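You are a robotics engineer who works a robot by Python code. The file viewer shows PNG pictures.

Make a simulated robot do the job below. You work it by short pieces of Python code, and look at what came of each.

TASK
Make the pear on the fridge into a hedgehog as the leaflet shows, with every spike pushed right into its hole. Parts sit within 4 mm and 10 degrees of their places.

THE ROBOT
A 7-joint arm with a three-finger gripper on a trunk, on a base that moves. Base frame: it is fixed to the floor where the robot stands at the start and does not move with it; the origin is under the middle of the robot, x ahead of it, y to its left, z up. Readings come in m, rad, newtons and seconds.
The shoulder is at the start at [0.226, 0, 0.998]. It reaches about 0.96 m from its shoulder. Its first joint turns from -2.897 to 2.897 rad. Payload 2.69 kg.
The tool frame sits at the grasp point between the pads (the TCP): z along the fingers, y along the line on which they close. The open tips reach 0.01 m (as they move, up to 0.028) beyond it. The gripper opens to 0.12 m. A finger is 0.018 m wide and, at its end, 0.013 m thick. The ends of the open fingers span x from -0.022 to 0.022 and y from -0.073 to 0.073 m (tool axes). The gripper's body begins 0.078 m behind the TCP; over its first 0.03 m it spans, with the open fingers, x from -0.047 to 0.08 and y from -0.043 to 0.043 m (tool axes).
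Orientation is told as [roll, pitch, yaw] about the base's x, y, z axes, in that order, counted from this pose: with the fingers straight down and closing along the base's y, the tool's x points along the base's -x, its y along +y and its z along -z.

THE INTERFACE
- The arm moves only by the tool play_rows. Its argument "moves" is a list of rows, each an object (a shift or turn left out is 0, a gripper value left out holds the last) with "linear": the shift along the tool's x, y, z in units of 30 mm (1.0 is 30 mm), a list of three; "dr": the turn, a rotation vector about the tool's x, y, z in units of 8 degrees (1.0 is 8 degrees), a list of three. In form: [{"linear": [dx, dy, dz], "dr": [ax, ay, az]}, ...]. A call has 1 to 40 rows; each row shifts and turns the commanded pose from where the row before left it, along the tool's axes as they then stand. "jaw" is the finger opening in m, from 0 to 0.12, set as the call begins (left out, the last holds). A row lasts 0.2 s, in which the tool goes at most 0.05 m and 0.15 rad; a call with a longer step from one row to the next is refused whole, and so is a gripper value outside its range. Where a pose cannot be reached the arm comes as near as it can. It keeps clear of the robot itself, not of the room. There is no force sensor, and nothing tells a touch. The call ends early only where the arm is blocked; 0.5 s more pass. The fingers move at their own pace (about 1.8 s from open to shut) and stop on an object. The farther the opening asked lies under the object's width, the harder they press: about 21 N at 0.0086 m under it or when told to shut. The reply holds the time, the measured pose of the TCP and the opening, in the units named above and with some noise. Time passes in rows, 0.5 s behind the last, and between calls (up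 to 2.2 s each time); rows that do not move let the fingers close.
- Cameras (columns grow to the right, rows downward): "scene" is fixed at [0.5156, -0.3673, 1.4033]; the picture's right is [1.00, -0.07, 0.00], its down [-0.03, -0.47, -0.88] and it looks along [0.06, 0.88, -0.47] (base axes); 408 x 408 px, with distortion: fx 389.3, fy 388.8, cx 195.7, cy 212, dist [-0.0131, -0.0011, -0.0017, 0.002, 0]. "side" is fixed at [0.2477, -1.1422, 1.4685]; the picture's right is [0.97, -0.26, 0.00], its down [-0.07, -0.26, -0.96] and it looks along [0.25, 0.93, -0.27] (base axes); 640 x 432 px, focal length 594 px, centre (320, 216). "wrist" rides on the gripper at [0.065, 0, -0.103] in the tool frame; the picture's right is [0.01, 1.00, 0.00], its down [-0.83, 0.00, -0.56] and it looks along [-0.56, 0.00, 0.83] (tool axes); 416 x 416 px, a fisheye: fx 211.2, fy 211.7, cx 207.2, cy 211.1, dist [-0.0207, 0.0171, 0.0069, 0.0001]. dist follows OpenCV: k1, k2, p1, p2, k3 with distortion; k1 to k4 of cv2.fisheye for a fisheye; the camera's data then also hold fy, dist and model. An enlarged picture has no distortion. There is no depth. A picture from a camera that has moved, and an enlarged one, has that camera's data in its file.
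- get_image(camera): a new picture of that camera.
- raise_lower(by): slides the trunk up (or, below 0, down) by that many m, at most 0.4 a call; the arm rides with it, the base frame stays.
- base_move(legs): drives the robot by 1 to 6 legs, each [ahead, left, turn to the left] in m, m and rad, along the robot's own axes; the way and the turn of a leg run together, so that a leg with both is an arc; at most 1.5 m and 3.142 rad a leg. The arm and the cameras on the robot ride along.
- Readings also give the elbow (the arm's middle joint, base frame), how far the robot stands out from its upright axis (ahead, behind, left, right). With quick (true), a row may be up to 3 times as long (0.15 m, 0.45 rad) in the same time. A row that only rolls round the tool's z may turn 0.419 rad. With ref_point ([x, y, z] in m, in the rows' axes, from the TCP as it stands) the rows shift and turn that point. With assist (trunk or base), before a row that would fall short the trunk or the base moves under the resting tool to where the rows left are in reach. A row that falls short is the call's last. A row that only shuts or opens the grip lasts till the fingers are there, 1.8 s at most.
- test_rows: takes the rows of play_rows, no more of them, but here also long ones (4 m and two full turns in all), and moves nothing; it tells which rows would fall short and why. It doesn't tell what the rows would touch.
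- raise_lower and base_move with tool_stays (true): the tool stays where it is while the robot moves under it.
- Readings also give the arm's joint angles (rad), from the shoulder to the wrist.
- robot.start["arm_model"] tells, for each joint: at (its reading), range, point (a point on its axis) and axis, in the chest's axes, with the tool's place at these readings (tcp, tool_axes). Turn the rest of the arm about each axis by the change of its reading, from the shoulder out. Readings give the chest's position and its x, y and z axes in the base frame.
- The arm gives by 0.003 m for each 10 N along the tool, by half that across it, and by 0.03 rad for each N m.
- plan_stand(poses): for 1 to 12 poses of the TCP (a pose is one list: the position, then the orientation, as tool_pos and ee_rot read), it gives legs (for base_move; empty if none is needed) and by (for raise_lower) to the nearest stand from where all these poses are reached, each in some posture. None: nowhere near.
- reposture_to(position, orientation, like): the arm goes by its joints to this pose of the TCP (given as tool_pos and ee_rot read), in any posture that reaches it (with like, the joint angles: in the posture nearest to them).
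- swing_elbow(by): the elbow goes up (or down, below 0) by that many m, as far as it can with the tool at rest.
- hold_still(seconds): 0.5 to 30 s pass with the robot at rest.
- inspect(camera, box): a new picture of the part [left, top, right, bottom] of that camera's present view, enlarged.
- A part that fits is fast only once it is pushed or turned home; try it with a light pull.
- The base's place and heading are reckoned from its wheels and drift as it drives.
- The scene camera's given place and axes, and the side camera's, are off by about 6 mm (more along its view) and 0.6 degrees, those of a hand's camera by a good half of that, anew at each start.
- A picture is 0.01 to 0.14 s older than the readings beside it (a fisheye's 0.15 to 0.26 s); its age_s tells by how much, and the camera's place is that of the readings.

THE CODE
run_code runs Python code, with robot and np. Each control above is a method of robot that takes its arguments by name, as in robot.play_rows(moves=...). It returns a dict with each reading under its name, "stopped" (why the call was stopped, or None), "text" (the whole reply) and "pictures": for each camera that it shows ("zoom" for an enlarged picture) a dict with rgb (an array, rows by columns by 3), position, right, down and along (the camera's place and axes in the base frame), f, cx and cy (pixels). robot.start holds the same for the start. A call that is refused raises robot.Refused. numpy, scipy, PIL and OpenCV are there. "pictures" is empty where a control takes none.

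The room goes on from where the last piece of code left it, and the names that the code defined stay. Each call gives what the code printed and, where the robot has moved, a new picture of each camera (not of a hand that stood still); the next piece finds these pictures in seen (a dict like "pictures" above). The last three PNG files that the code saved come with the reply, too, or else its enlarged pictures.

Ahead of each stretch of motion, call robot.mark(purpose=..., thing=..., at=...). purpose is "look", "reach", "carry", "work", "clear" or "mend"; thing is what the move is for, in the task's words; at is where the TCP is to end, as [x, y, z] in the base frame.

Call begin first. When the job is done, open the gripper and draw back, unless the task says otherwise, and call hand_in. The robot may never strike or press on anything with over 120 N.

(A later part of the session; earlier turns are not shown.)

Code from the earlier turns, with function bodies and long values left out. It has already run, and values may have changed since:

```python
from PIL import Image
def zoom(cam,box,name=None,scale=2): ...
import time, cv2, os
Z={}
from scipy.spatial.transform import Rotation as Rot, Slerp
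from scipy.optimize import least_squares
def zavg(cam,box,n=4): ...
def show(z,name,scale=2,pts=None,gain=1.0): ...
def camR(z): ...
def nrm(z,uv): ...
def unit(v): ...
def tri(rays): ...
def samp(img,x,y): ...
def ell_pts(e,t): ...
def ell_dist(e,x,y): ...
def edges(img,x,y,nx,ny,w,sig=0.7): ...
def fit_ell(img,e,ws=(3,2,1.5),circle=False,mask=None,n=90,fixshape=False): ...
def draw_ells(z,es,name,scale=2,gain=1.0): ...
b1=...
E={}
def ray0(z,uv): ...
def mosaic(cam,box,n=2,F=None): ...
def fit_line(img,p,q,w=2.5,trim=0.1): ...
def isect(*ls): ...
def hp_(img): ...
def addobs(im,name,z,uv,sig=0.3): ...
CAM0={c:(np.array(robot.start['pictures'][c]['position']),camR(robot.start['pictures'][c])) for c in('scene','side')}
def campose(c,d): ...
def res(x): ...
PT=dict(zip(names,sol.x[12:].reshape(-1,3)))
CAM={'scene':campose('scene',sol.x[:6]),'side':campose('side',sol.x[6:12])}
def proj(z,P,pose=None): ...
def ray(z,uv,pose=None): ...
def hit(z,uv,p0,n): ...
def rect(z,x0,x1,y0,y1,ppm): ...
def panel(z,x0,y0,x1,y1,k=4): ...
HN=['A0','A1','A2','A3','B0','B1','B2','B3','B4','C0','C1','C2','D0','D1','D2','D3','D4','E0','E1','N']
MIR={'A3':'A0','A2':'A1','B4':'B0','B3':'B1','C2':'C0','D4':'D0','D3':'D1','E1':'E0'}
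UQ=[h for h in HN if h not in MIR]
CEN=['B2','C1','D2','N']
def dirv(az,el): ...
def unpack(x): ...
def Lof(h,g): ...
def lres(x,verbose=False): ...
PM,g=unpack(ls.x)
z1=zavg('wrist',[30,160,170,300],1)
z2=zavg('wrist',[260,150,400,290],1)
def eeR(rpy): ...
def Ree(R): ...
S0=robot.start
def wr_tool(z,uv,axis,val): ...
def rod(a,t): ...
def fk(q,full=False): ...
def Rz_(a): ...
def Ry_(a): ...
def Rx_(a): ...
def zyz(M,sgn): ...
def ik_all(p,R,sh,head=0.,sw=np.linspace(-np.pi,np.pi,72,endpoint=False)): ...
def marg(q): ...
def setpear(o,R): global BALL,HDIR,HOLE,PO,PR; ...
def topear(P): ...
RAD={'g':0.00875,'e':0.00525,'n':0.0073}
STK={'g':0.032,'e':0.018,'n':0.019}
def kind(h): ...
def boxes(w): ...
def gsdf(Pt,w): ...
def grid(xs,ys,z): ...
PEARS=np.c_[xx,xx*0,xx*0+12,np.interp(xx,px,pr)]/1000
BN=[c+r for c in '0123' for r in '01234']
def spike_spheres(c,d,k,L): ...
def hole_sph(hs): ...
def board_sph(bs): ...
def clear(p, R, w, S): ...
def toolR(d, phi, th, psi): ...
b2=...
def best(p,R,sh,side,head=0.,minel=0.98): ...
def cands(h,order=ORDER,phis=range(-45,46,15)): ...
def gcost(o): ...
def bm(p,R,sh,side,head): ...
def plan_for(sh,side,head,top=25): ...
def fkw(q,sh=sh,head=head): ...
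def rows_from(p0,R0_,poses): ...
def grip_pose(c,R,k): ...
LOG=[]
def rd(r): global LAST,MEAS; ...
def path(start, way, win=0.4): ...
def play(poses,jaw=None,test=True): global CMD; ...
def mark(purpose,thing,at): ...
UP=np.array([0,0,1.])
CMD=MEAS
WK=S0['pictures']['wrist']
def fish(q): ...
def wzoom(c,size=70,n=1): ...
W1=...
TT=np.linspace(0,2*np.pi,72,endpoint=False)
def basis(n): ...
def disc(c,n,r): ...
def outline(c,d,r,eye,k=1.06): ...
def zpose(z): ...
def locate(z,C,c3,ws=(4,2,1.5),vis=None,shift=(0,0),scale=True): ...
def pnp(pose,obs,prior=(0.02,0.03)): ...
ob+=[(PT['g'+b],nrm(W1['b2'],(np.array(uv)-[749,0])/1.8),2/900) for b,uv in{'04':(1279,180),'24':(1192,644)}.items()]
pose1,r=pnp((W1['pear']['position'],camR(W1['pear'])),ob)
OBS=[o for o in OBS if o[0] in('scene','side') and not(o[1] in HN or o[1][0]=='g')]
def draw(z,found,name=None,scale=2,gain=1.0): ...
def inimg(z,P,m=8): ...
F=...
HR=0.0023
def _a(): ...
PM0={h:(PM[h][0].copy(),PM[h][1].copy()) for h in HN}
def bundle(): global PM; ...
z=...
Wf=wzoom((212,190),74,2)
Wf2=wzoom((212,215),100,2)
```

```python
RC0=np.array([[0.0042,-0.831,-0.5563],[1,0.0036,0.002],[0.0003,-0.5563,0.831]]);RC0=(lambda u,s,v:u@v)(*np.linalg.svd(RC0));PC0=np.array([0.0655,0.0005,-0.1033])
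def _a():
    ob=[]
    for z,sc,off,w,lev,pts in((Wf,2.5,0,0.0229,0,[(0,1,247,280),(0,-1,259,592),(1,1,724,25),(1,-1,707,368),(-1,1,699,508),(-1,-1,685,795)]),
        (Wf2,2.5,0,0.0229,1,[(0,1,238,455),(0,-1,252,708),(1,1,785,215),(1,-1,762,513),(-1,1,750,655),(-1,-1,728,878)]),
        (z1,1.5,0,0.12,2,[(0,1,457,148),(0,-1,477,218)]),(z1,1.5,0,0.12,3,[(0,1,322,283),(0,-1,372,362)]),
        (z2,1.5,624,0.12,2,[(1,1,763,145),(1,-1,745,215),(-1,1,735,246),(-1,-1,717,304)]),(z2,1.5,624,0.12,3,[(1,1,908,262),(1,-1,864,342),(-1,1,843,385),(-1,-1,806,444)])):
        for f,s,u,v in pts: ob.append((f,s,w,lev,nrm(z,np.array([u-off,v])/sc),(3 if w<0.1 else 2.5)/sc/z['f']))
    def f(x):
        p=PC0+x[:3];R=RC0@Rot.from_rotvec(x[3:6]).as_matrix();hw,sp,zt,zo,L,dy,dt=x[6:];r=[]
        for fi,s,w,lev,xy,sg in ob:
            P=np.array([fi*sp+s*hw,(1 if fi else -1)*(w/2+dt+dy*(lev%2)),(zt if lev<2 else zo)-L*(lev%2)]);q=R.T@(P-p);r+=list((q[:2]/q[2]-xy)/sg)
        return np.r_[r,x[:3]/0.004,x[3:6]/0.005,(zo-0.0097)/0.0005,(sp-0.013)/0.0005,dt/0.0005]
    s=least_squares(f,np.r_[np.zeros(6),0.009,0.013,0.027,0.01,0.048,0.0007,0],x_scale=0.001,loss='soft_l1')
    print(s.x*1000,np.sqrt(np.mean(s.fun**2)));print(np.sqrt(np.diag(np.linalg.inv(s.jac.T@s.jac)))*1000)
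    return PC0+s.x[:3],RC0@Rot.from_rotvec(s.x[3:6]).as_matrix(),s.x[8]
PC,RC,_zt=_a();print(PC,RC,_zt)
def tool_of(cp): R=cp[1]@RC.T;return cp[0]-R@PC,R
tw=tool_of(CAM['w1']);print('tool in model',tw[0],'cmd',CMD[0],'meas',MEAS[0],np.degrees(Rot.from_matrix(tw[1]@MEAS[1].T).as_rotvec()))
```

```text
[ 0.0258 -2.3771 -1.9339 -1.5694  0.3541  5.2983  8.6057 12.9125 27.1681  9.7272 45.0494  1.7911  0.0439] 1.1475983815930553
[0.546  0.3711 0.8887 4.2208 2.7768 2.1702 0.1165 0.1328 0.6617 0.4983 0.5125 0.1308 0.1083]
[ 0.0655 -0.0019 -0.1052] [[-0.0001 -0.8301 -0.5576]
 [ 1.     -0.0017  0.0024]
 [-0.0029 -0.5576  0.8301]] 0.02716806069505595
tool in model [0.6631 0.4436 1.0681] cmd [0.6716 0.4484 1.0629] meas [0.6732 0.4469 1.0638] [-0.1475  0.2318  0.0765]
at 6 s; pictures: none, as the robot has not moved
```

```python
ZT=0.0272;RAD={'g':0.0089,'e':0.0054,'n':0.0075};EG={'g':0.005,'e':0.003,'n':0.004}
ONB=list(BN);PLACED={};HELD=None;WID=0.023
def cam_of(T): return T[0]+T[1]@PC,T[1]@RC
def spheres(skip=None,held=True):
    S=[np.r_[PT['g'+b],RAD[kind(b)]+0.0008] for b in ONB if 'g'+b!=skip]+[np.r_[c,RAD[kind(h)]+0.0008] for h,c in PLACED.items() if 'p'+h!=skip]
    return np.array(S).reshape(-1,4)
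def seg_clear(eye,P,S):
    if len(S)==0: return np.ones(len(P),bool)
    d=P-eye;L=np.linalg.norm(d,axis=1);d=d/L[:,None];v=S[:,:3]-eye;t=d@v.T;m=(v**2).sum(1)[None]-t**2
    h=np.sqrt(np.maximum(S[:,3]**2-m,0));return ~((m<S[:,3]**2)&(t-h<L[:,None]-0.002)&(t>0)).any(1)
def box_clear(eye,P,T,w,grow=0.001):
    c,hs=boxes(w);c,hs=c[:7].copy(),hs[:7]+grow
    c[5]=[0,0,-0.2];hs[6,2]-=0.008
    o=T[1].T@(eye-T[0]);d=(P-eye)@T[1];inv=1/np.where(np.abs(d)<1e-9,1e-9,d)
    a=(c-hs-o)[None]*inv[:,None];b=(c+hs-o)[None]*inv[:,None];t0=np.minimum(a,b).max(2);t1=np.maximum(a,b).min(2)
    return ~((t0<t1)&(t0<1)&(t1>0)).any(1)
def visible(eye,P,T,skip,hand=True):
    S=spheres(skip);pe=np.c_[PEARS[::3,:3]@PR.T+PO,PEARS[::3,3]-0.0015];S=np.vstack([S,pe])
    if HELD is not None and skip!='held':
        c=T[0]+T[1]@HELD['c'];s=T[1]@HELD['s'];k=HELD['k'];S=np.vstack([S,np.r_[c,RAD[k]+0.0015]]+[np.r_[c+s*u,0.002] for u in np.arange(RAD[k],STK[k],0.002)])
    v=seg_clear(eye,P,S)
    return v&box_clear(eye,P,T,WID) if hand else v
def feats(eye,T,where):
    F={}
    if 'b' in where:
        for b in ONB: F['g'+b]=(PT['g'+b],outline(PT['g'+b],UP,RAD[kind(b)],eye,1.05))
    if 'p' in where:
        for h in HN:
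            if h in PLACED: F['p'+h]=(PLACED[h],outline(PLACED[h],HDIR[h],RAD[kind(h)],eye,1.05))
            elif unit(eye-HOLE[h])@HDIR[h]>0.33: F[h]=(HOLE[h],disc(HOLE[h],HDIR[h],HR))
    out={}
    for n,(c,C) in F.items():
        v=visible(eye,C,T,n)
        if v.mean()>(0.75 if n in HN else 0.55): out[n]=(c,C,v)
    return out
def coarse(z,C,c3,vis,rng):
    if 'grad' not in z:
        g=cv2.GaussianBlur(z['rgb'],(0,0),1.3);z['grad']=(cv2.Sobel(g,cv2.CV_32F,1,0)/8,cv2.Sobel(g,cv2.CV_32F,0,1)/8)
    gx,gy=z['grad'];uv=proj(z,C);t=np.roll(uv,-1,0)-np.roll(uv,1,0);n=unit(np.c_[t[:,1],-t[:,0]]);uv,n=uv[vis][::2],n[vis][::2]
    s=np.arange(-rng,rng+1);X=np.floor(uv[:,0]).astype(int)[:,None,None]+s[None,None,:];Y=np.floor(uv[:,1]).astype(int)[:,None,None]+s[None,:,None];X,Y=np.broadcast_arrays(X,Y)
    ok=(X>=0)&(Y>=0)&(X<gx.shape[1])&(Y<gx.shape[0]);X=np.clip(X,0,gx.shape[1]-1);Y=np.clip(Y,0,gx.shape[0]-1)
    a=np.linalg.norm(gx[Y,X]*n[:,0,None,None,None]+gy[Y,X]*n[:,1,None,None,None],axis=-1);b=np.linalg.norm(gx[Y,X]*n[:,1,None,None,None]-gy[Y,X]*n[:,0,None,None,None],axis=-1)
    sc=(np.sqrt(np.maximum(a-b,0))*ok).mean(0);i,j=np.unravel_index(np.argmax(sc),sc.shape);return np.array([s[j],s[i]],float),sc[i,j]
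NST=[1];STN=[]
def observe(where,ntile=4,name=None,err=0.004,size=80,keep=True,exclude=()):
    global CMD
    T=CMD;cp=cam_of(T);F={n:f for n,f in feats(cp[0],T,where).items() if n not in exclude};px={n:fish((f[1]-cp[0])@cp[1]) for n,f in F.items()}
    left={n for n in F if np.linalg.norm(px[n].mean(0)-208)<165 and px[n][:,1].max()<292};tiles=[]
    while left and len(tiles)<ntile:
        bst=None
        for x in range(40,380,6):
            for y in range(40,290,6):
                ins=[n for n in left if np.abs(px[n]-[x,y]).max()<size/2-6];s=sum(1/np.linalg.norm(F[n][0]-cp[0])**2 for n in ins)-1e-3*sum(np.abs(px[n].mean(0)-[x,y]).max() for n in ins)
                if ins and(bst is None or s>bst[0]): bst=(s,(x,y),ins)
        if bst is None: break
        z=wzoom(bst[1],size);z['pose']=cp;tiles.append((z,bst[2]));left-=set(bst[2])
    ob=[]
    for z,ins in tiles:
        for n in ins:
            c,C,v=F[n];sh_,sc=coarse(z,C,c,v,int(err*z['f']/np.linalg.norm(c-cp[0])));ob.append((c,nrm(z,proj(z,c)+sh_),1.5/z['f']))
    cp,r=pnp(cp,ob,(0.003,0.008))
    for it in range(2):
        ob=[];rec=[];FO=[];T=tool_of(cp);F=feats(cp[0],T,where)
        for z,ins in tiles:
            z['pose']=cp;fo={}
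            for n in ins:
                if n not in F: continue
                c,C,v=F[n];f=locate(z,C,c,ws=(4,2,1.5) if it==0 else (2.5,1.5),vis=v)
                if f is None or f['inl']<0.4 or f['cond']<0.1: continue
                fo[n]=f;ob.append((c,nrm(z,f['uv']),(0.25/f['inl']+0.0001*z['f']/np.linalg.norm(c-cp[0]))/z['f']));rec.append((n,z,f))
            FO.append(fo)
        cp,r=pnp(cp,ob,(0.01,0.02))
    for z,_ in tiles: z['pose']=cp
    T=tool_of(cp);cov=np.linalg.inv(r.jac.T@r.jac);e=np.linalg.norm(r.fun[:-6].reshape(-1,2),axis=1)
    tipW=T[0]+T[1][:,2]*0.025;J=np.c_[np.eye(3),np.array([np.cross(cp[1][:,i],tipW-cp[0]) for i in range(3)]).T]
    print('seen %d rms %.2f worst %s %.1f'%(len(ob),np.sqrt((e**2).mean()),rec[int(e.argmax())][0],e.max()),'sd mm',(np.sqrt(np.diag(J@cov@J.T))*1000).round(2),'| off cmd (pear axes) mm',((tipW-CMD[0]-CMD[1][:,2]*0.025)@PR*1000).round(2),'deg',np.degrees(Rot.from_matrix(T[1]@CMD[1].T).as_rotvec()@PR).round(2),'| base-model',((MEAS[0]-T[0])*1000).round(1))
    NST[0]+=1;sid='w%d'%NST[0];STN.append(dict(id=sid,T=T,cmd=CMD,meas=MEAS,q=np.array(LAST['joint angles']),chest=LAST['chest position'],given=(tiles[0][0]['position'],camR(tiles[0][0]))))
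    if keep:
        CAM[sid]=cp
        for n,z,f in rec: addobs(sid,n,z,f['uv'],0.25/f['inl'])
    if name:
        ims=[draw(z,fo,None,1.3) for (z,_),fo in zip(tiles,FO)];Image.fromarray(np.hstack(ims[:3])).save(name)
    global TILES;TILES=tiles
    return T
OFF=MEAS[0]-tw[0]
def mark(purpose,thing,at): robot.mark(purpose=purpose,thing=thing,at=[round(float(v),4) for v in at+OFF])
def grip_pose(c,R,k): return c-R@np.array([0,{'g':0.0005,'e':0.001,'n':0.0006}[k],ZT-EG[k]])
def play(poses,jaw=None,test=True):
    global CMD,WID
    rows=rows_from(*CMD,poses)
    if test:
        t=robot.test_rows(moves=rows)['text']
        if 'every row' not in t: raise RuntimeError(t)
    kw={} if jaw is None else {'jaw':float(jaw)}
    r=rd(robot.play_rows(moves=rows,**kw));CMD=poses[-1];WID=r['gripper_width']
    print('t=%.1f rows %d'%(r['time'],len(rows)),'meas-cmd mm',((MEAS[0]-OFF-CMD[0])@PR*1000).round(1),'deg',np.degrees(Rot.from_matrix(MEAS[1]@CMD[1].T).as_rotvec()@PR).round(2),'w',WID,'q',np.round(r['joint angles'],2),'chest',r['chest position'][2],r['stopped'] or '')
    return r
CMD=tw
Rp=PR@toolR(UP,0,0,0);pg=grip_pose(PT['g20'],Rp,'g')
mark('reach','green spike',pg)
play(path(CMD,[(pg+[0,0,0.05],Rp,0.15),(pg+[0,0,0.024],Rp,0.08)]))
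T=observe('bp',4,'a.png')
```

```text
t=7.5 rows 8 meas-cmd mm [-2.9 -1.6  0.6] deg [0.29 0.4  0.28] w 0.0229 q [ 0.02  1.79 -1.44  1.43 -1.37  1.72 -2.03] chest 1.0313 
seen 11 rms 2.01 worst g23 4.0 sd mm [0.14 0.16 0.11] | off cmd (pear axes) mm [-3.91 -0.43  1.28] deg [ 0.01 -1.13 -0.08] | base-model [ 9.5  1.5 -5. ]
at 8 s; pictures: scene, wrist, side, a.png
```

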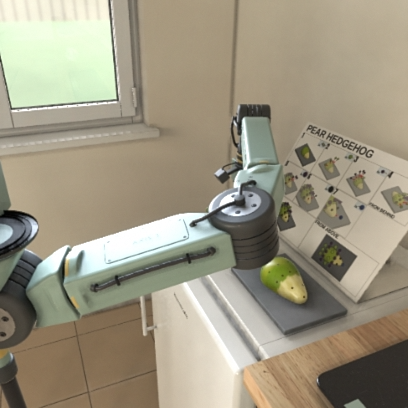

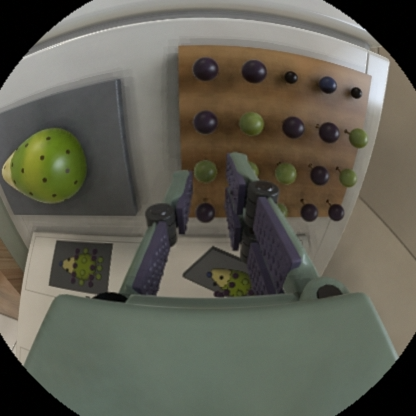

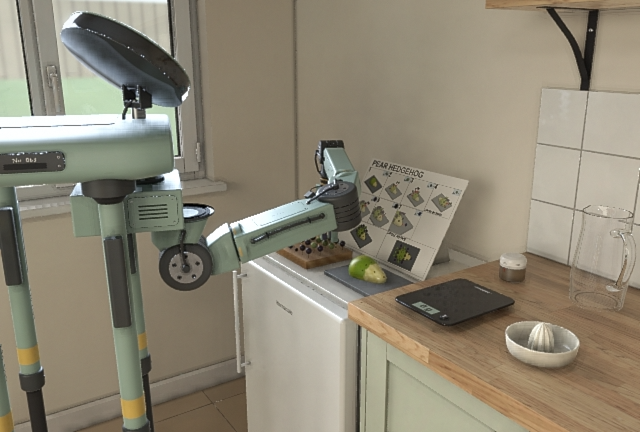

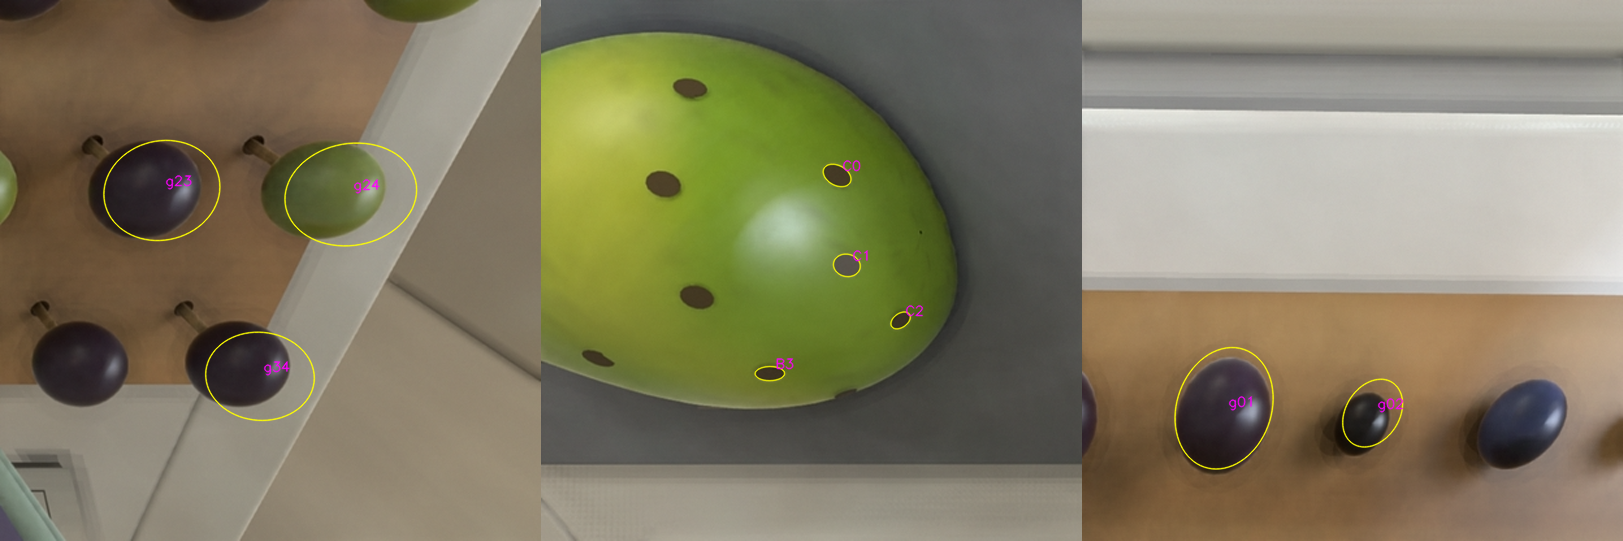

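```python
OBS=[o for o in OBS if o[0]!='w2'];STN.clear();CAM.pop('w2')
def observe(where,ntile=4,name=None,err=0.006,size=80,keep=True,exclude=(),guess=None):
    global TILES,FOUND
    T=guess or CMD;cp=cam_of(T);FE=lambda cp:{n:f for n,f in feats(cp[0],tool_of(cp),where).items() if n not in exclude}
    F=FE(cp);px={n:fish((f[1]-cp[0])@cp[1]) for n,f in F.items()}
    left={n for n in F if np.linalg.norm(px[n].mean(0)-208)<160 and px[n][:,1].max()<292};tiles=[]
    bb={n:(px[n].min(0),px[n].max(0)) for n in F};wt={n:1/np.linalg.norm(F[n][0]-cp[0])**2/(1+(np.linalg.norm(px[n].mean(0)-208)/110)**2) for n in F}
    while left and len(tiles)<ntile:
        ns=list(left);G=np.array([(x,y) for x in range(40,380,3) for y in range(40,290,3)]);d=np.array([np.maximum(G-bb[n][0],bb[n][1]-G).max(1) for n in ns]);ins=d<size/2-5
        s=(ins*np.array([wt[n] for n in ns])[:,None]*(1-d*1e-3)).sum(0);i=s.argmax()
        if s[i]==0: break
        z=wzoom(G[i],size);z['pose']=cp;tiles.append(z);left-={n for n,a in zip(ns,ins[:,i]) if a}
    def assign(F):
        A={}
        for n,(c,C,v) in F.items():
            m=[min(uv.min(),416-uv.max()) for uv in(proj(z,C[v]) for z in tiles)];i=int(np.argmax(m))
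            if m[i]>3: A[n]=tiles[i]
        return A
    for rg in(err,0.0015):
        ob=[]
        for n,z in assign(F).items():
            c,C,v=F[n];sh_,sc=coarse(z,C,c,v,int(rg*z['f']/np.linalg.norm(c-cp[0]))+2);ob.append((c,nrm(z,proj(z,c)+sh_),1.5/z['f']))
        cp,r=pnp(cp,ob,(0.003,0.008));e=np.linalg.norm(r.fun[:-6].reshape(-1,2),axis=1);cp,r=pnp(cp,[o for o,a in zip(ob,e) if a<max(2.5,2*np.median(e))],(0.004,0.01))
        for z in tiles: z['pose']=cp
        F=FE(cp)
    for it in range(2):
        ob=[];rec=[]
        for n,z in assign(F).items():
            c,C,v=F[n];f=locate(z,C,c,ws=(3,2,1.5) if it==0 else (2,1.5),vis=v)
            if f is None or f['inl']<0.45 or f['cond']<0.1: continue
            ob.append((c,nrm(z,f['uv']),(0.2/f['inl']+0.00007*z['f']/np.linalg.norm(c-cp[0]))/z['f']));rec.append((n,z,f))
        cp,r=pnp(cp,ob,(0.01,0.02))
        for z in tiles: z['pose']=cp
        F=FE(cp)
    T=tool_of(cp);cov=np.linalg.inv(r.jac.T@r.jac);e=np.linalg.norm(r.fun[:-6].reshape(-1,2),axis=1)
    tipW=T[0]+T[1][:,2]*0.025;J=np.c_[np.eye(3),np.array([np.cross(cp[1][:,i],tipW-cp[0]) for i in range(3)]).T]
    print('seen %d rms %.2f worst %s %.1f'%(len(ob),np.sqrt((e**2).mean()),rec[int(e.argmax())][0],e.max()),'sd',(np.sqrt(np.diag(J@cov@J.T))*1000).round(2),'| off cmd mm',((tipW-CMD[0]-CMD[1][:,2]*0.025)@PR*1000).round(2),'deg',np.degrees(Rot.from_matrix(T[1]@CMD[1].T).as_rotvec()@PR).round(2),'| base-model',((MEAS[0]-T[0])*1000).round(1))
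    NST[0]+=1;sid='w%d'%NST[0];STN.append(dict(id=sid,T=T,cmd=CMD,meas=MEAS,q=np.array(LAST['joint angles']),chest=LAST['chest position'],given=(tiles[0]['position'],camR(tiles[0])),rms=np.sqrt((e**2).mean()),n=len(ob)))
    if keep:
        CAM[sid]=cp
        for n,z,f in rec: addobs(sid,n,z,f['uv'],0.25/f['inl'])
    if name:
        ims=[draw(z,{n:f for n,zz,f in rec if zz is z},None,1.0) for z in tiles];Image.fromarray(np.hstack(ims[:4])).save(name)
    TILES=tiles;FOUND=rec
    return T
T=observe('bp',5,'a.png')
```

```text
seen 19 rms 0.56 worst g23 1.2 sd [0.05 0.05 0.05] | off cmd mm [-3.06 -1.44  4.56] deg [0.12 0.32 0.35] | base-model [10.   3.3 -8.3]
at 8 s; pictures: a.png
```

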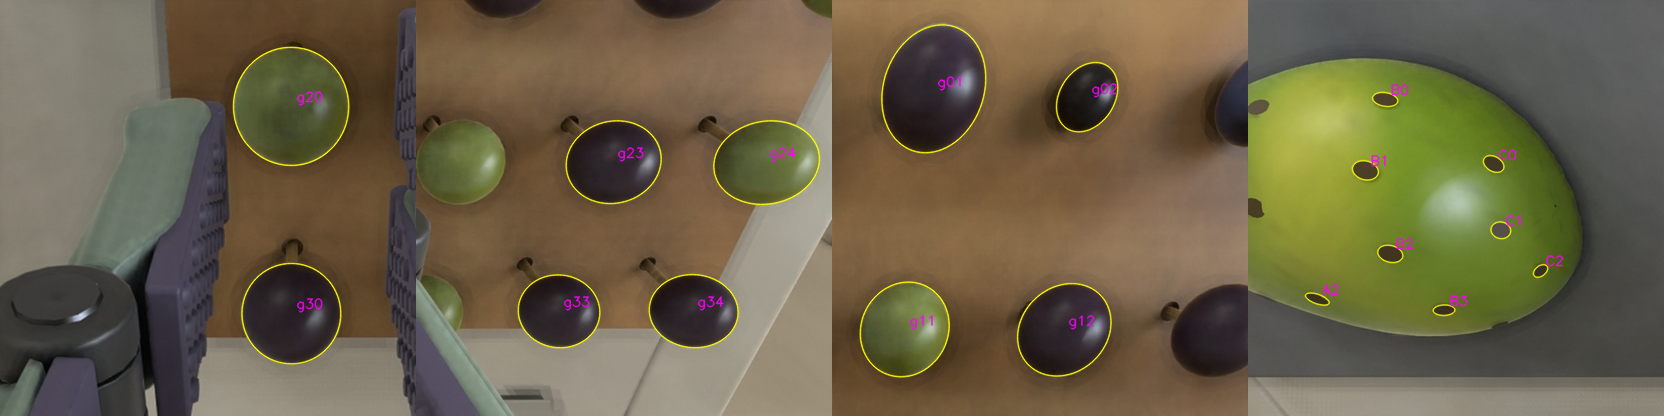

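```python
print(TILES[0]['position'],TILES[0]['age_s'],MEAS[0],seen['wrist']['position'],seen['wrist']['age_s'])
r=rd(robot.hold_still(seconds=0.5));print(r['time'],r['tool_pos'],r['ee_rot'],r['joint angles'],LOG[-2]['joint angles'])
T=observe('bp',5,None);print(TILES[0]['position'])
```

```text
[0.6482 0.4415 1.0449] 0.225 [0.7096 0.4636 0.9429] [0.6482 0.4415 1.0449] 0.225
8.0 [0.7097, 0.4635, 0.9433] [0.009, -0.005, 0.328] [0.017, 1.792, -1.438, 1.429, -1.368, 1.721, -2.026] [0.017, 1.792, -1.438, 1.429, -1.368, 1.721, -2.026]
seen 20 rms 0.55 worst g24 1.1 sd [0.05 0.05 0.05] | off cmd mm [-3.48 -0.77  1.55] deg [0.16 0.35 0.34] | base-model [ 9.6  2.6 -4.9]
[0.6482 0.4413 1.0453]
at 8 s; pictures: scene, wrist, side, 185_zoom.png, 186_zoom.png, 187_zoom.png
```

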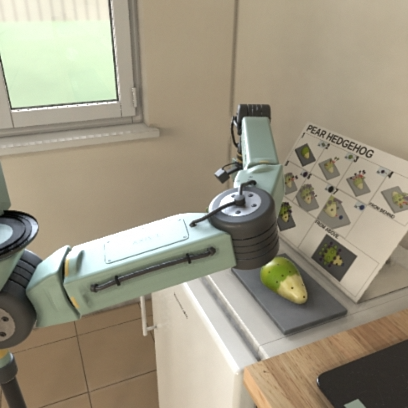

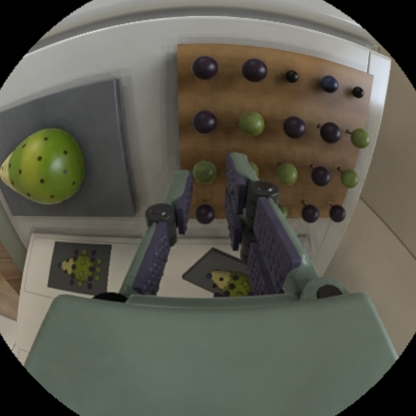

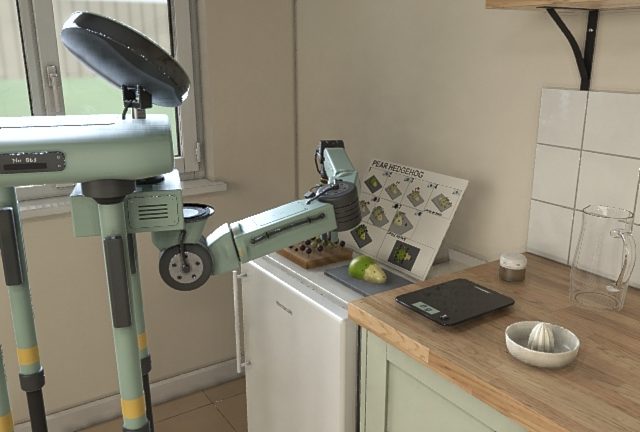

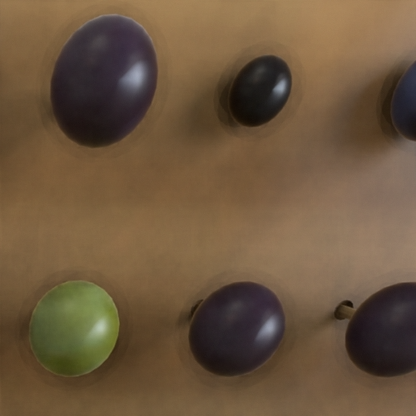

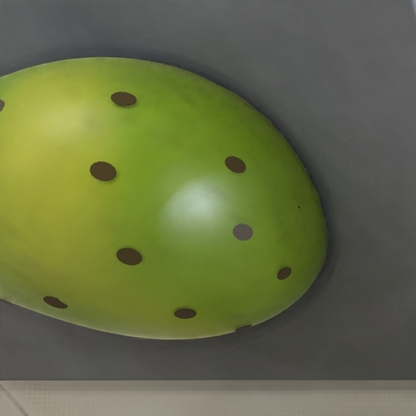

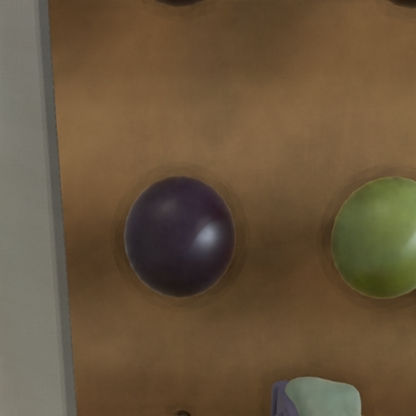

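```python
STN.pop(0);OFF=np.array([0.0098,0.003,-0.0047])
def still(ps,n=1): return ps+[ps[-1]]*n
CMD=T
play(still(path(CMD,[(pg+[0,0,0.016],Rp,0.05),(pg,Rp,0.04)]),1))
T=observe('bp',4,'a.png',err=0.003)
print('ball in tool',T[1].T@(PT['g20']-T[0])*1000)
show(wzoom((212,190),80),'b.png',2,gain=1.4);
```

```text
t=9.5 rows 7 meas-cmd mm [ 0.7  0.7 -1. ] deg [ 0.06  0.11 -0.3 ] w 0.0229 q [ 0.03  1.76 -1.47  1.45 -1.4   1.69 -2.02] chest 1.0313 
seen 7 rms 0.70 worst g22 1.4 sd [0.1  0.07 0.24] | off cmd mm [0.25 1.23 0.9 ] deg [-0.14 -0.1  -0.21] | base-model [ 9.4  2.4 -6.6]
ball in tool [ 1.2357  0.7454 23.1066]
at 10 s; pictures: scene, wrist, side, a.png, b.png
```

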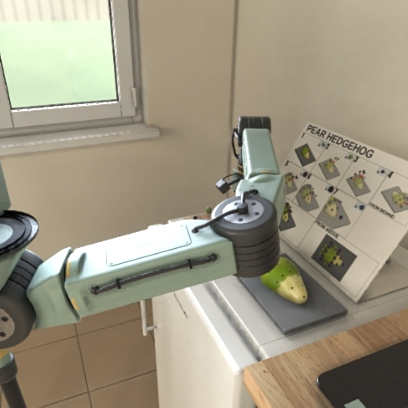

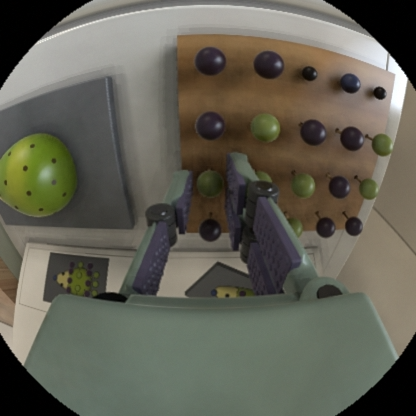

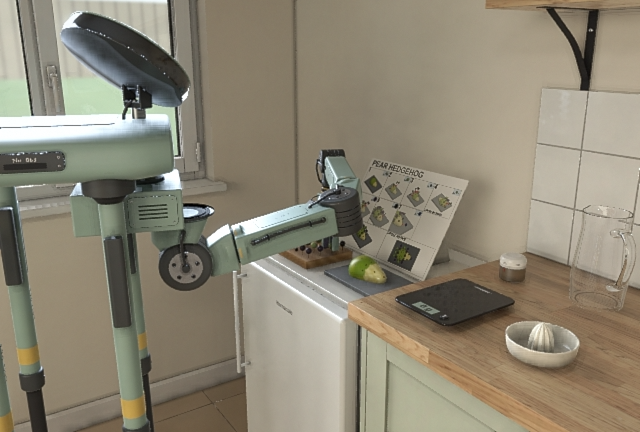

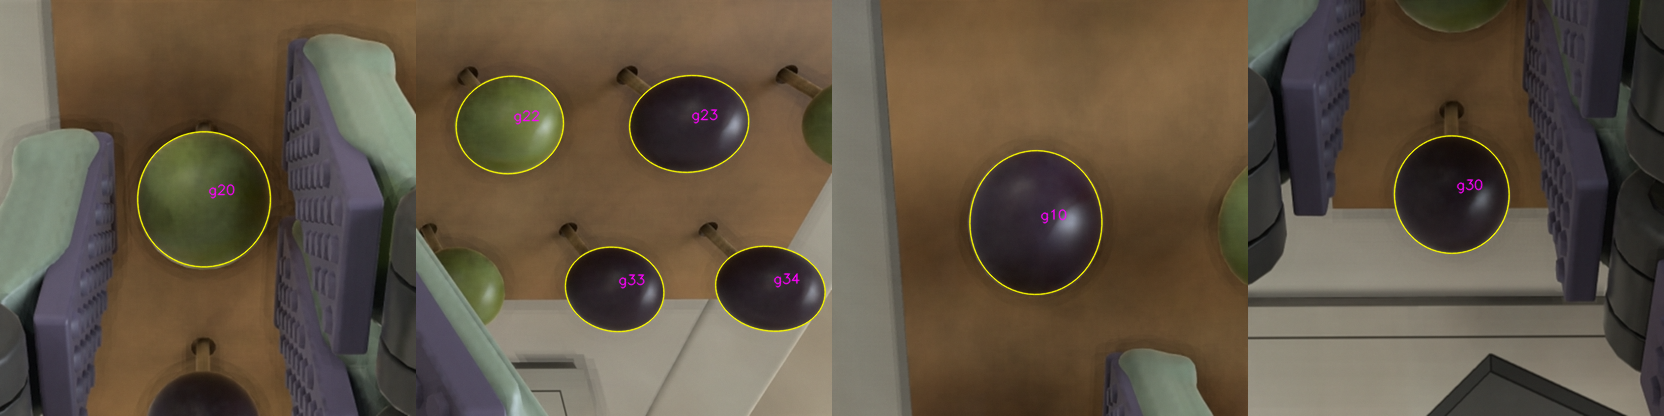

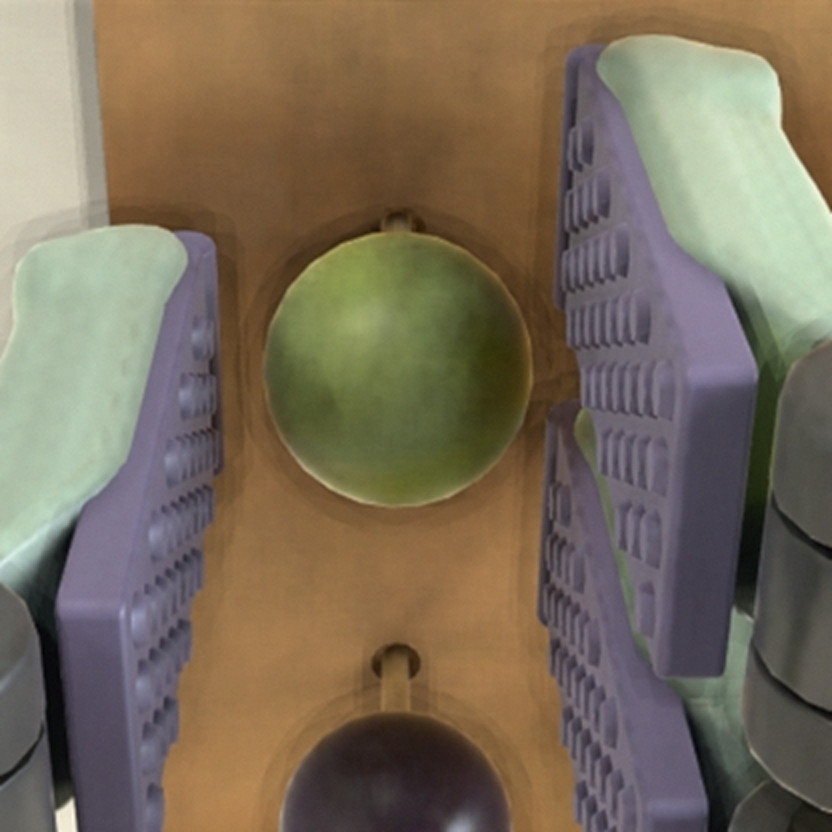

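```python
Tg=T;CMD=T
play([CMD]*2,jaw=0.0115)
HELD=dict(k='g',b='20',c=np.array([0,0.0005,0.0225]),s=np.array([0,0,1.]));ONB.remove('20')
def hold_pose(h,R,gap):   # tool pose with the stick's tip 'gap' outside the mouth of hole h
    return HOLE[h]+HDIR[h]*gap-R@(HELD['c']+HELD['s']*STK[HELD['k']])
Ri=PR@toolR(PM['A1'][1],0,0,0)
mark('carry','green spike',hold_pose('A1',Ri,-0.012))
p0=CMD[0];pi_=hold_pose('A1',Ri,0.014)
play(still(path(CMD,[(p0+UP*0.014,CMD[1],0.04),(p0+UP*0.06,CMD[1],0.15),(pi_+HDIR['A1']*0.022,Ri,0.2),(pi_,Ri,0.06)]),2))
T=observe('p',3,'a.png')
Wh=wzoom((210,180),70,2);show(Wh,'b.png',2.5,gain=1.3)
show(zavg('side',[310,215,417,287],1),'c.png',2);
```

```text
t=10.5 rows 2 meas-cmd mm [ 0.5 -0.5 -1.9] deg [ 0.2   0.21 -0.09] w 0.0172 q [ 0.03  1.76 -1.47  1.45 -1.4   1.69 -2.02] chest 1.0313 
t=13.4 rows 14 meas-cmd mm [ 0.  -1.9 -2.5] deg [ 0.21  0.33 -0.17] w 0.0168 q [ 0.56  1.85 -1.3   1.98 -1.52  1.63 -2.01] chest 1.0313 
seen 7 rms 0.56 worst B0 1.3 sd [0.35 0.24 0.26] | off cmd mm [-0.71 -1.34 -2.82] deg [-0.17  0.19 -0.01] | base-model [ 9.4  2.1 -4.4]
at 13 s; pictures: scene, wrist, side, a.png, b.png, c.png
```

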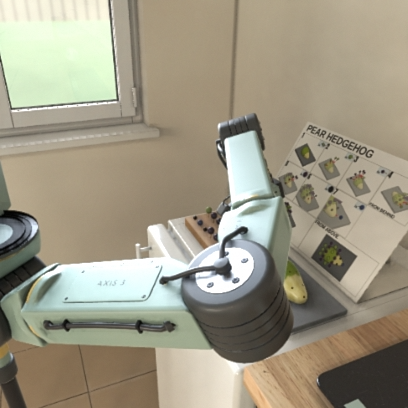

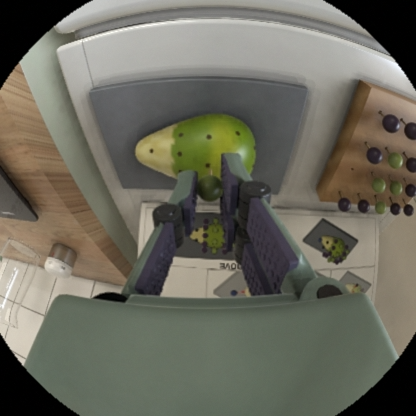

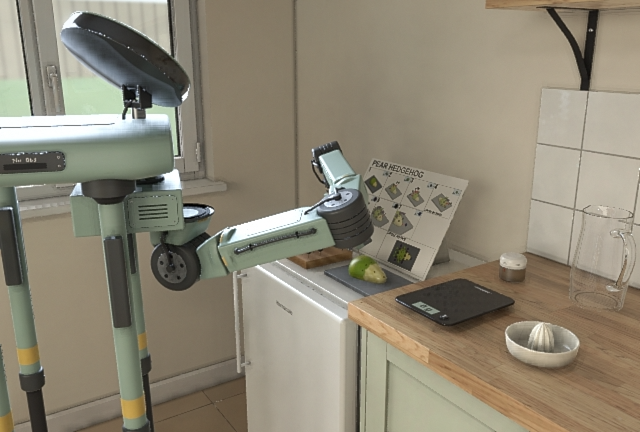

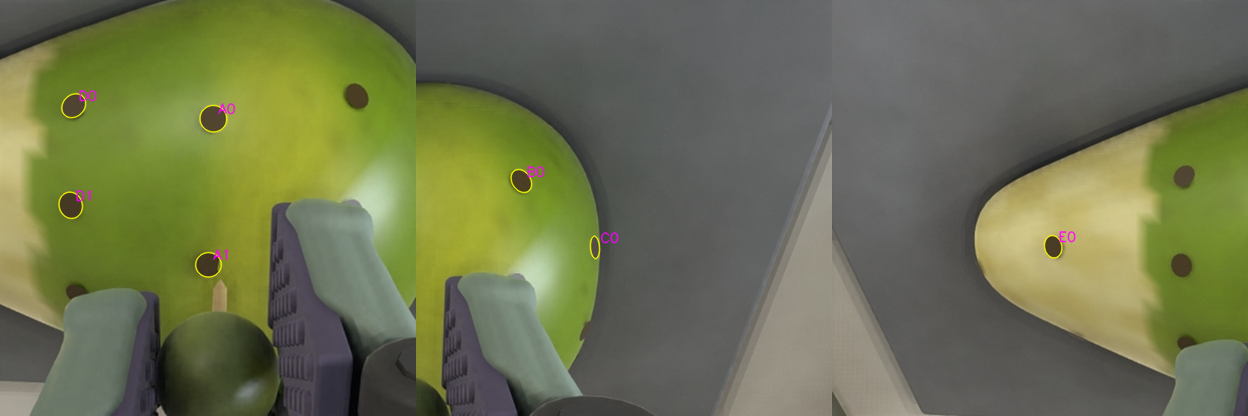

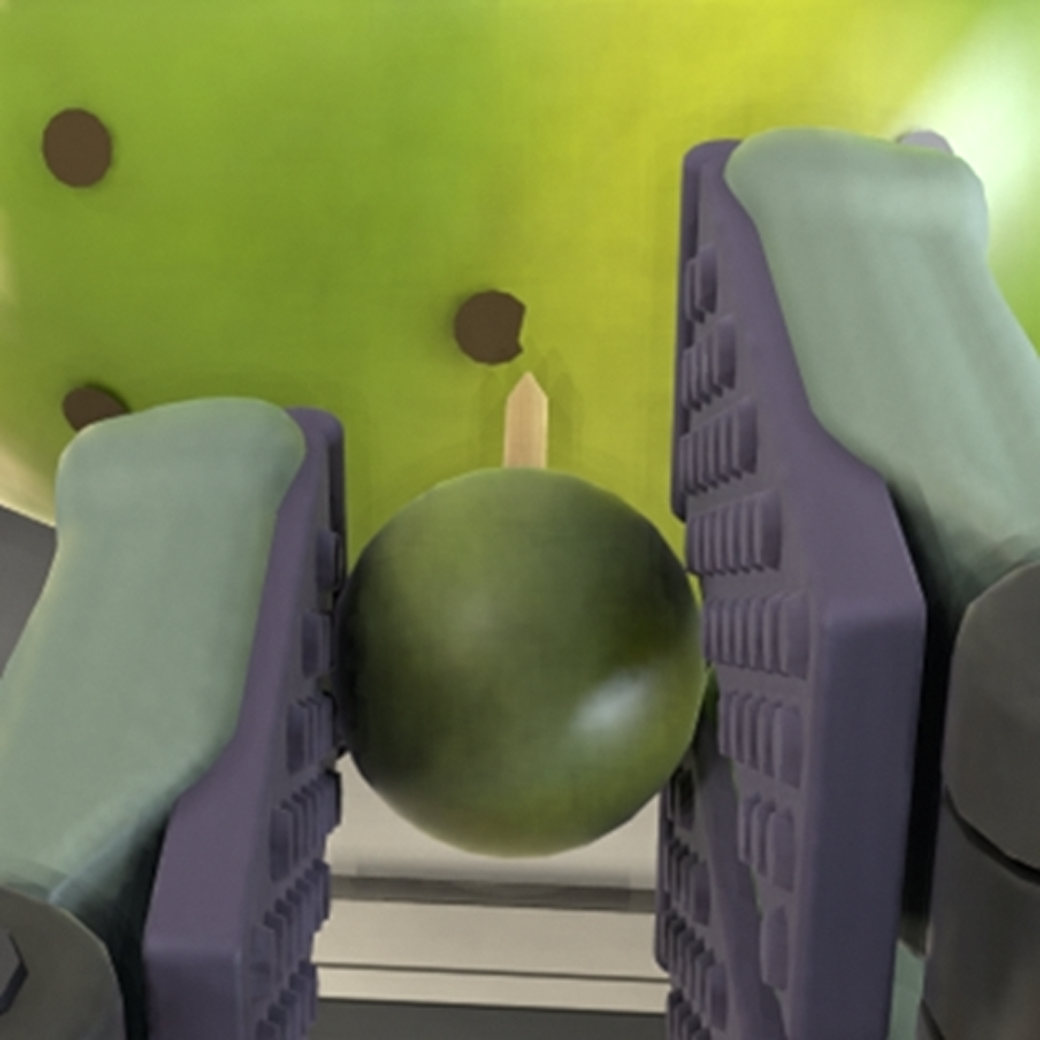

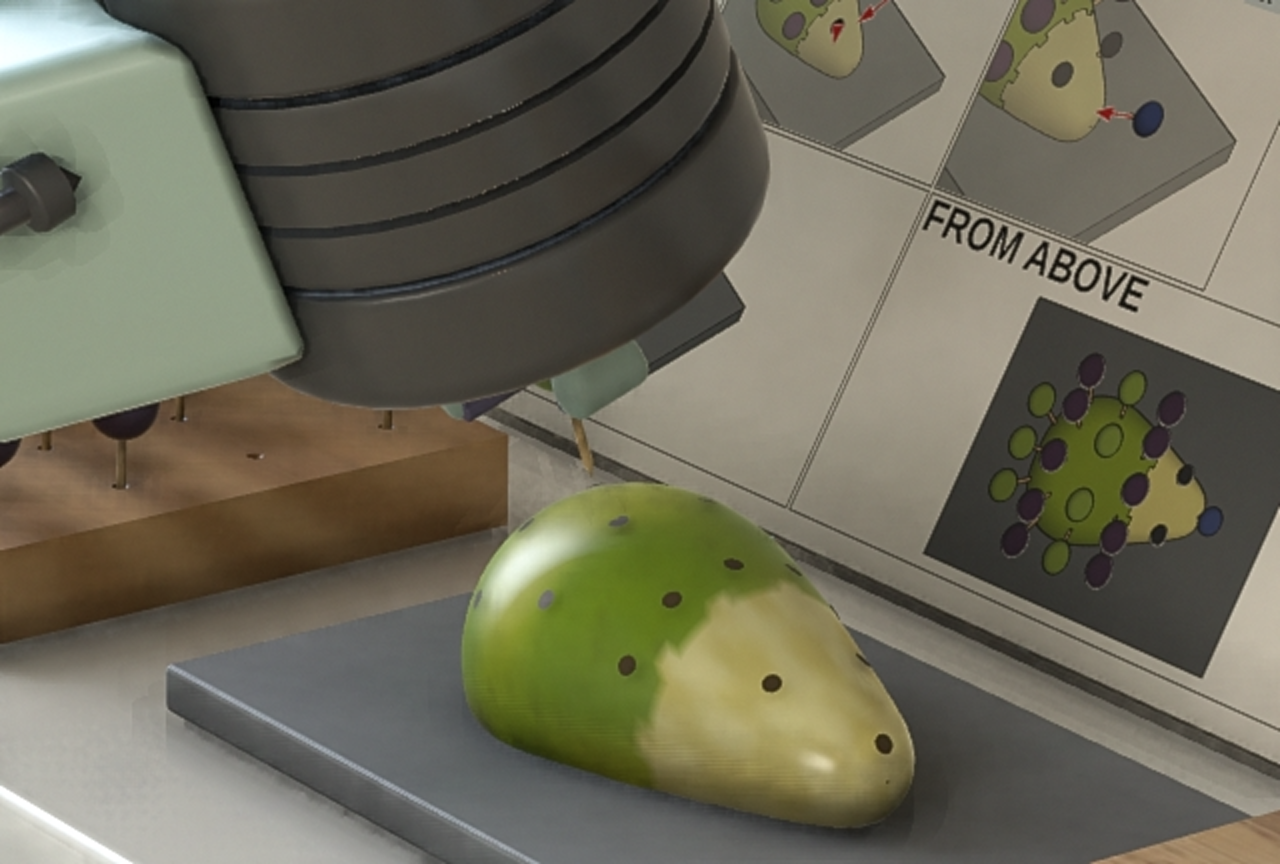

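```python
STN.pop();OBS=[o for o in OBS if o[0]!='w%d'%NST[0]]
T=observe('bp',5,'a.png',err=0.002,guess=T)
Wh['pose']=cam_of(T);Sd=zavg('side',[310,215,417,287],2)
tip,e=tri([ray(Wh,np.array([528,371])/2.5),ray(Sd,np.array([592,473])/2)]);print('tip in tool',T[1].T@(tip-T[0])*1000,e)
def ball_in_hand(z,k,c0,s):
    zt=dict(z);zt['pose']=(PC,RC);I=(np.zeros(3),np.eye(3));c=c0.copy()
    for it in range(3):
        C=outline(c,s,RAD[k],PC,1.05);v=box_clear(PC,C,I,WID,0.0003)
        sh_=coarse(zt,C,c,v,25)[0] if it==0 else (0,0)
        f=locate(zt,C,c,ws=(5,3,2) if it==0 else (2.5,2),vis=v,shift=sh_)
        d=ray(zt,f['uv'])[1];L=np.linalg.norm(c-PC)*f['rpx']/(f['rpx']+f['grow']);c=PC+d*L
    return c,PC+d*(0-PC[0])/d[0],f
c,c0,f=ball_in_hand(Wh,'g',HELD['c'],HELD['s']);print('ball by size',c*1000,'on x=0',c0*1000,f['inl'])
tt=T[1].T@(tip-T[0]);print('len',np.linalg.norm(tt-c),np.linalg.norm(tt-c0))
draw(Wh,{'b':f},'b.png',2,1.3)
print('hole in tool',T[1].T@(HOLE['A1']-T[0])*1000,T[1].T@-HDIR['A1'])
```

```text
seen 11 rms 0.43 worst B0 0.9 sd [0.23 0.07 0.19] | off cmd mm [-0.8  -1.49 -2.81] deg [-0.    0.13 -0.02] | base-model [ 9.6  2.1 -4.4]
tip in tool [-0.1138  1.2977 53.0952] [np.float64(0.00048469025789426527), np.float64(0.0004846902578944313)]
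ball by size [-0.1328  0.3707 19.1313] on x=0 [ 0.      0.3662 18.8798] 0.5694444444444444
len 0.0339766058950196 0.03422831167213577
hole in tool [-2.2822 -0.5735 66.3536] [-0.0001 -0.002   1.    ]
at 13 s; pictures: a.png, b.png
```

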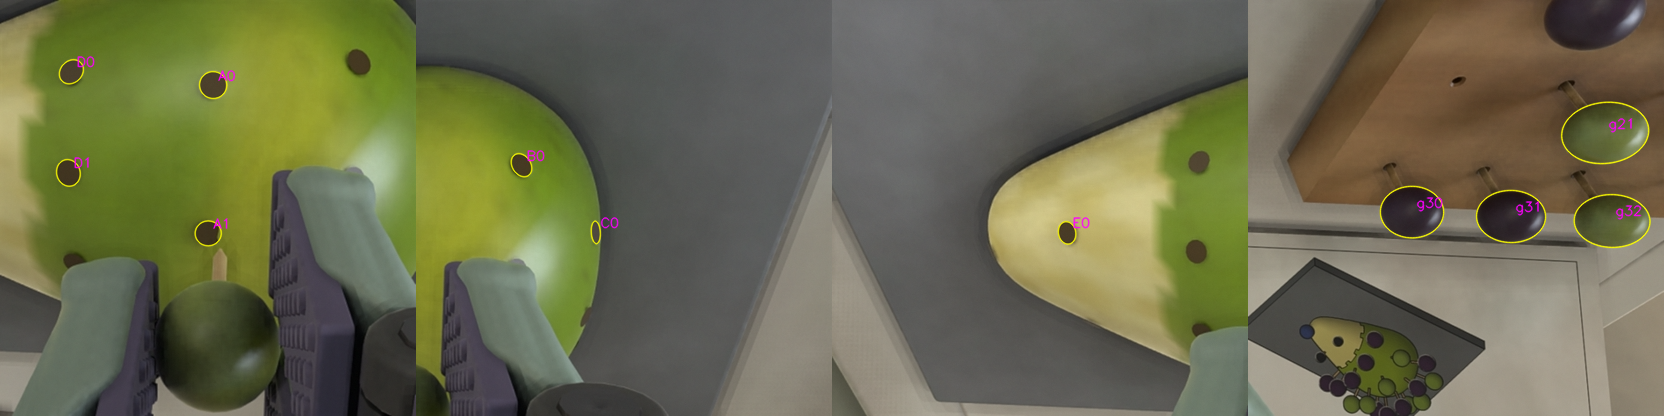

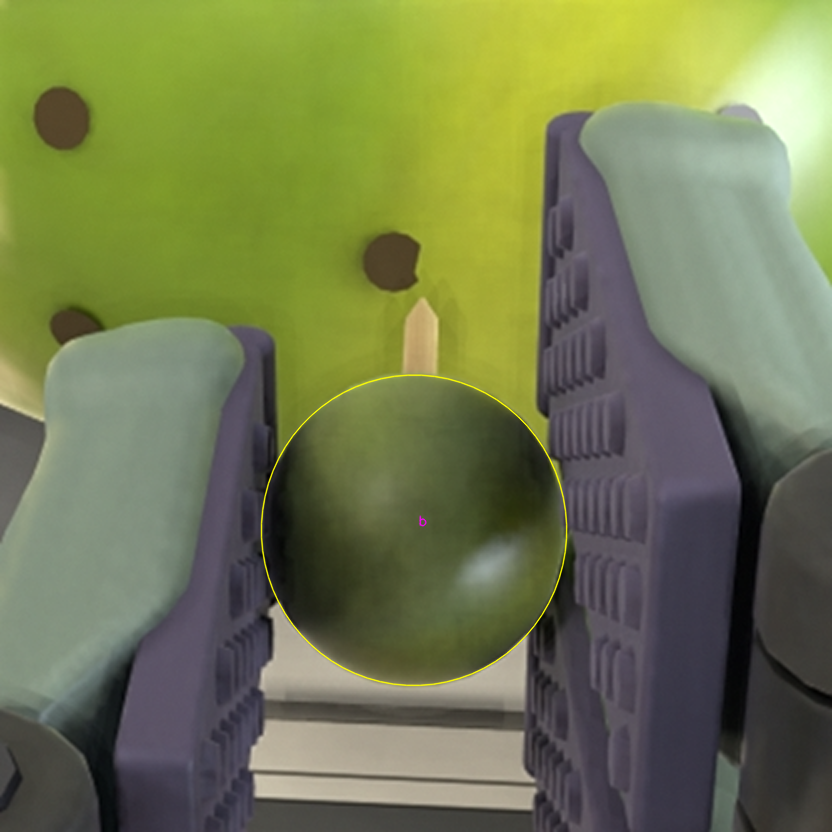

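```python
def on_ray(r1,r2):
    (o,d),(o2,d2)=r1,r2;t=np.linalg.lstsq(np.c_[d,-d2],o2-o,rcond=None)[0];return o+d*t[0]
tt=T[1].T@(on_ray(ray(Wh,np.array([528,371])/2.5),ray(Sd,np.array([592,473])/2))-T[0]);print(tt*1000)
STK['g']=0.033;HELD['c']=tt-unit(tt-(c+c0)/2)*0.033;HELD['s']=unit(tt-HELD['c'])
def tip_rel(T,h):
    v=T[0]+T[1]@(HELD['c']+HELD['s']*STK[HELD['k']])-HOLE[h];a=v@HDIR[h]
    print(h,'point: out %.2f, aside (tool x,y)'%(a*1000),(T[1].T@(v-a*HDIR[h])*1000)[:2].round(2),'angle %.1f'%np.degrees(np.arccos(-(T[1]@HELD['s'])@HDIR[h])))
CMD=T;Ri=T[1]
play(still(path(CMD,[(hold_pose('A1',Ri,0.008),Ri,0.02),(hold_pose('A1',Ri,0.003),Ri,0.02)]),2))
T=observe('bp',5,None,err=0.003);tip_rel(T,'A1')
def view(h,name='b.png',fixed=('side',)):
    z=wzoom((210,180),70,1);ims=[show(z,None,2,gain=1.3)]
    for cam in fixed:
        b=S0['pictures'][cam];u=proj(dict(b,cam=cam),HOLE[h]+HDIR[h]*0.01);tw,th=(68,68) if cam=='scene' else(107,72)
        zz=zavg(cam,[int(u[0]-tw/2),int(u[1]-th/2),int(u[0]-tw/2)+tw,int(u[1]-th/2)+th],1);uv=proj(zz,HOLE[h]+HDIR[h]*0.01).astype(int)
        a=zz['rgb'][max(uv[1]-104,0):,max(uv[0]-104,0):][:208,:208];ims.append(show(a,None,4,gain=1.1))
    Image.fromarray(np.hstack(ims)).save(name);return z
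view('A1');
```

```text
[ 0.3142  1.4455 53.2682]
t=14.9 rows 7 meas-cmd mm [2.4 0.4 1.7] deg [ 0.21  0.2  -0.15] w 0.0168 q [ 0.56  1.84 -1.32  1.98 -1.54  1.62 -2.02] chest 1.0313 
seen 8 rms 0.33 worst B0 0.6 sd [0.25 0.07 0.21] | off cmd mm [0.77 0.33 0.41] deg [-0.07  0.03  0.01] | base-model [10.4  1.4 -3.4]
A1 point: out 3.23, aside (tool x,y) [-0.4  -0.77] angle 2.1
at 15 s; pictures: scene, wrist, side, b.png
```

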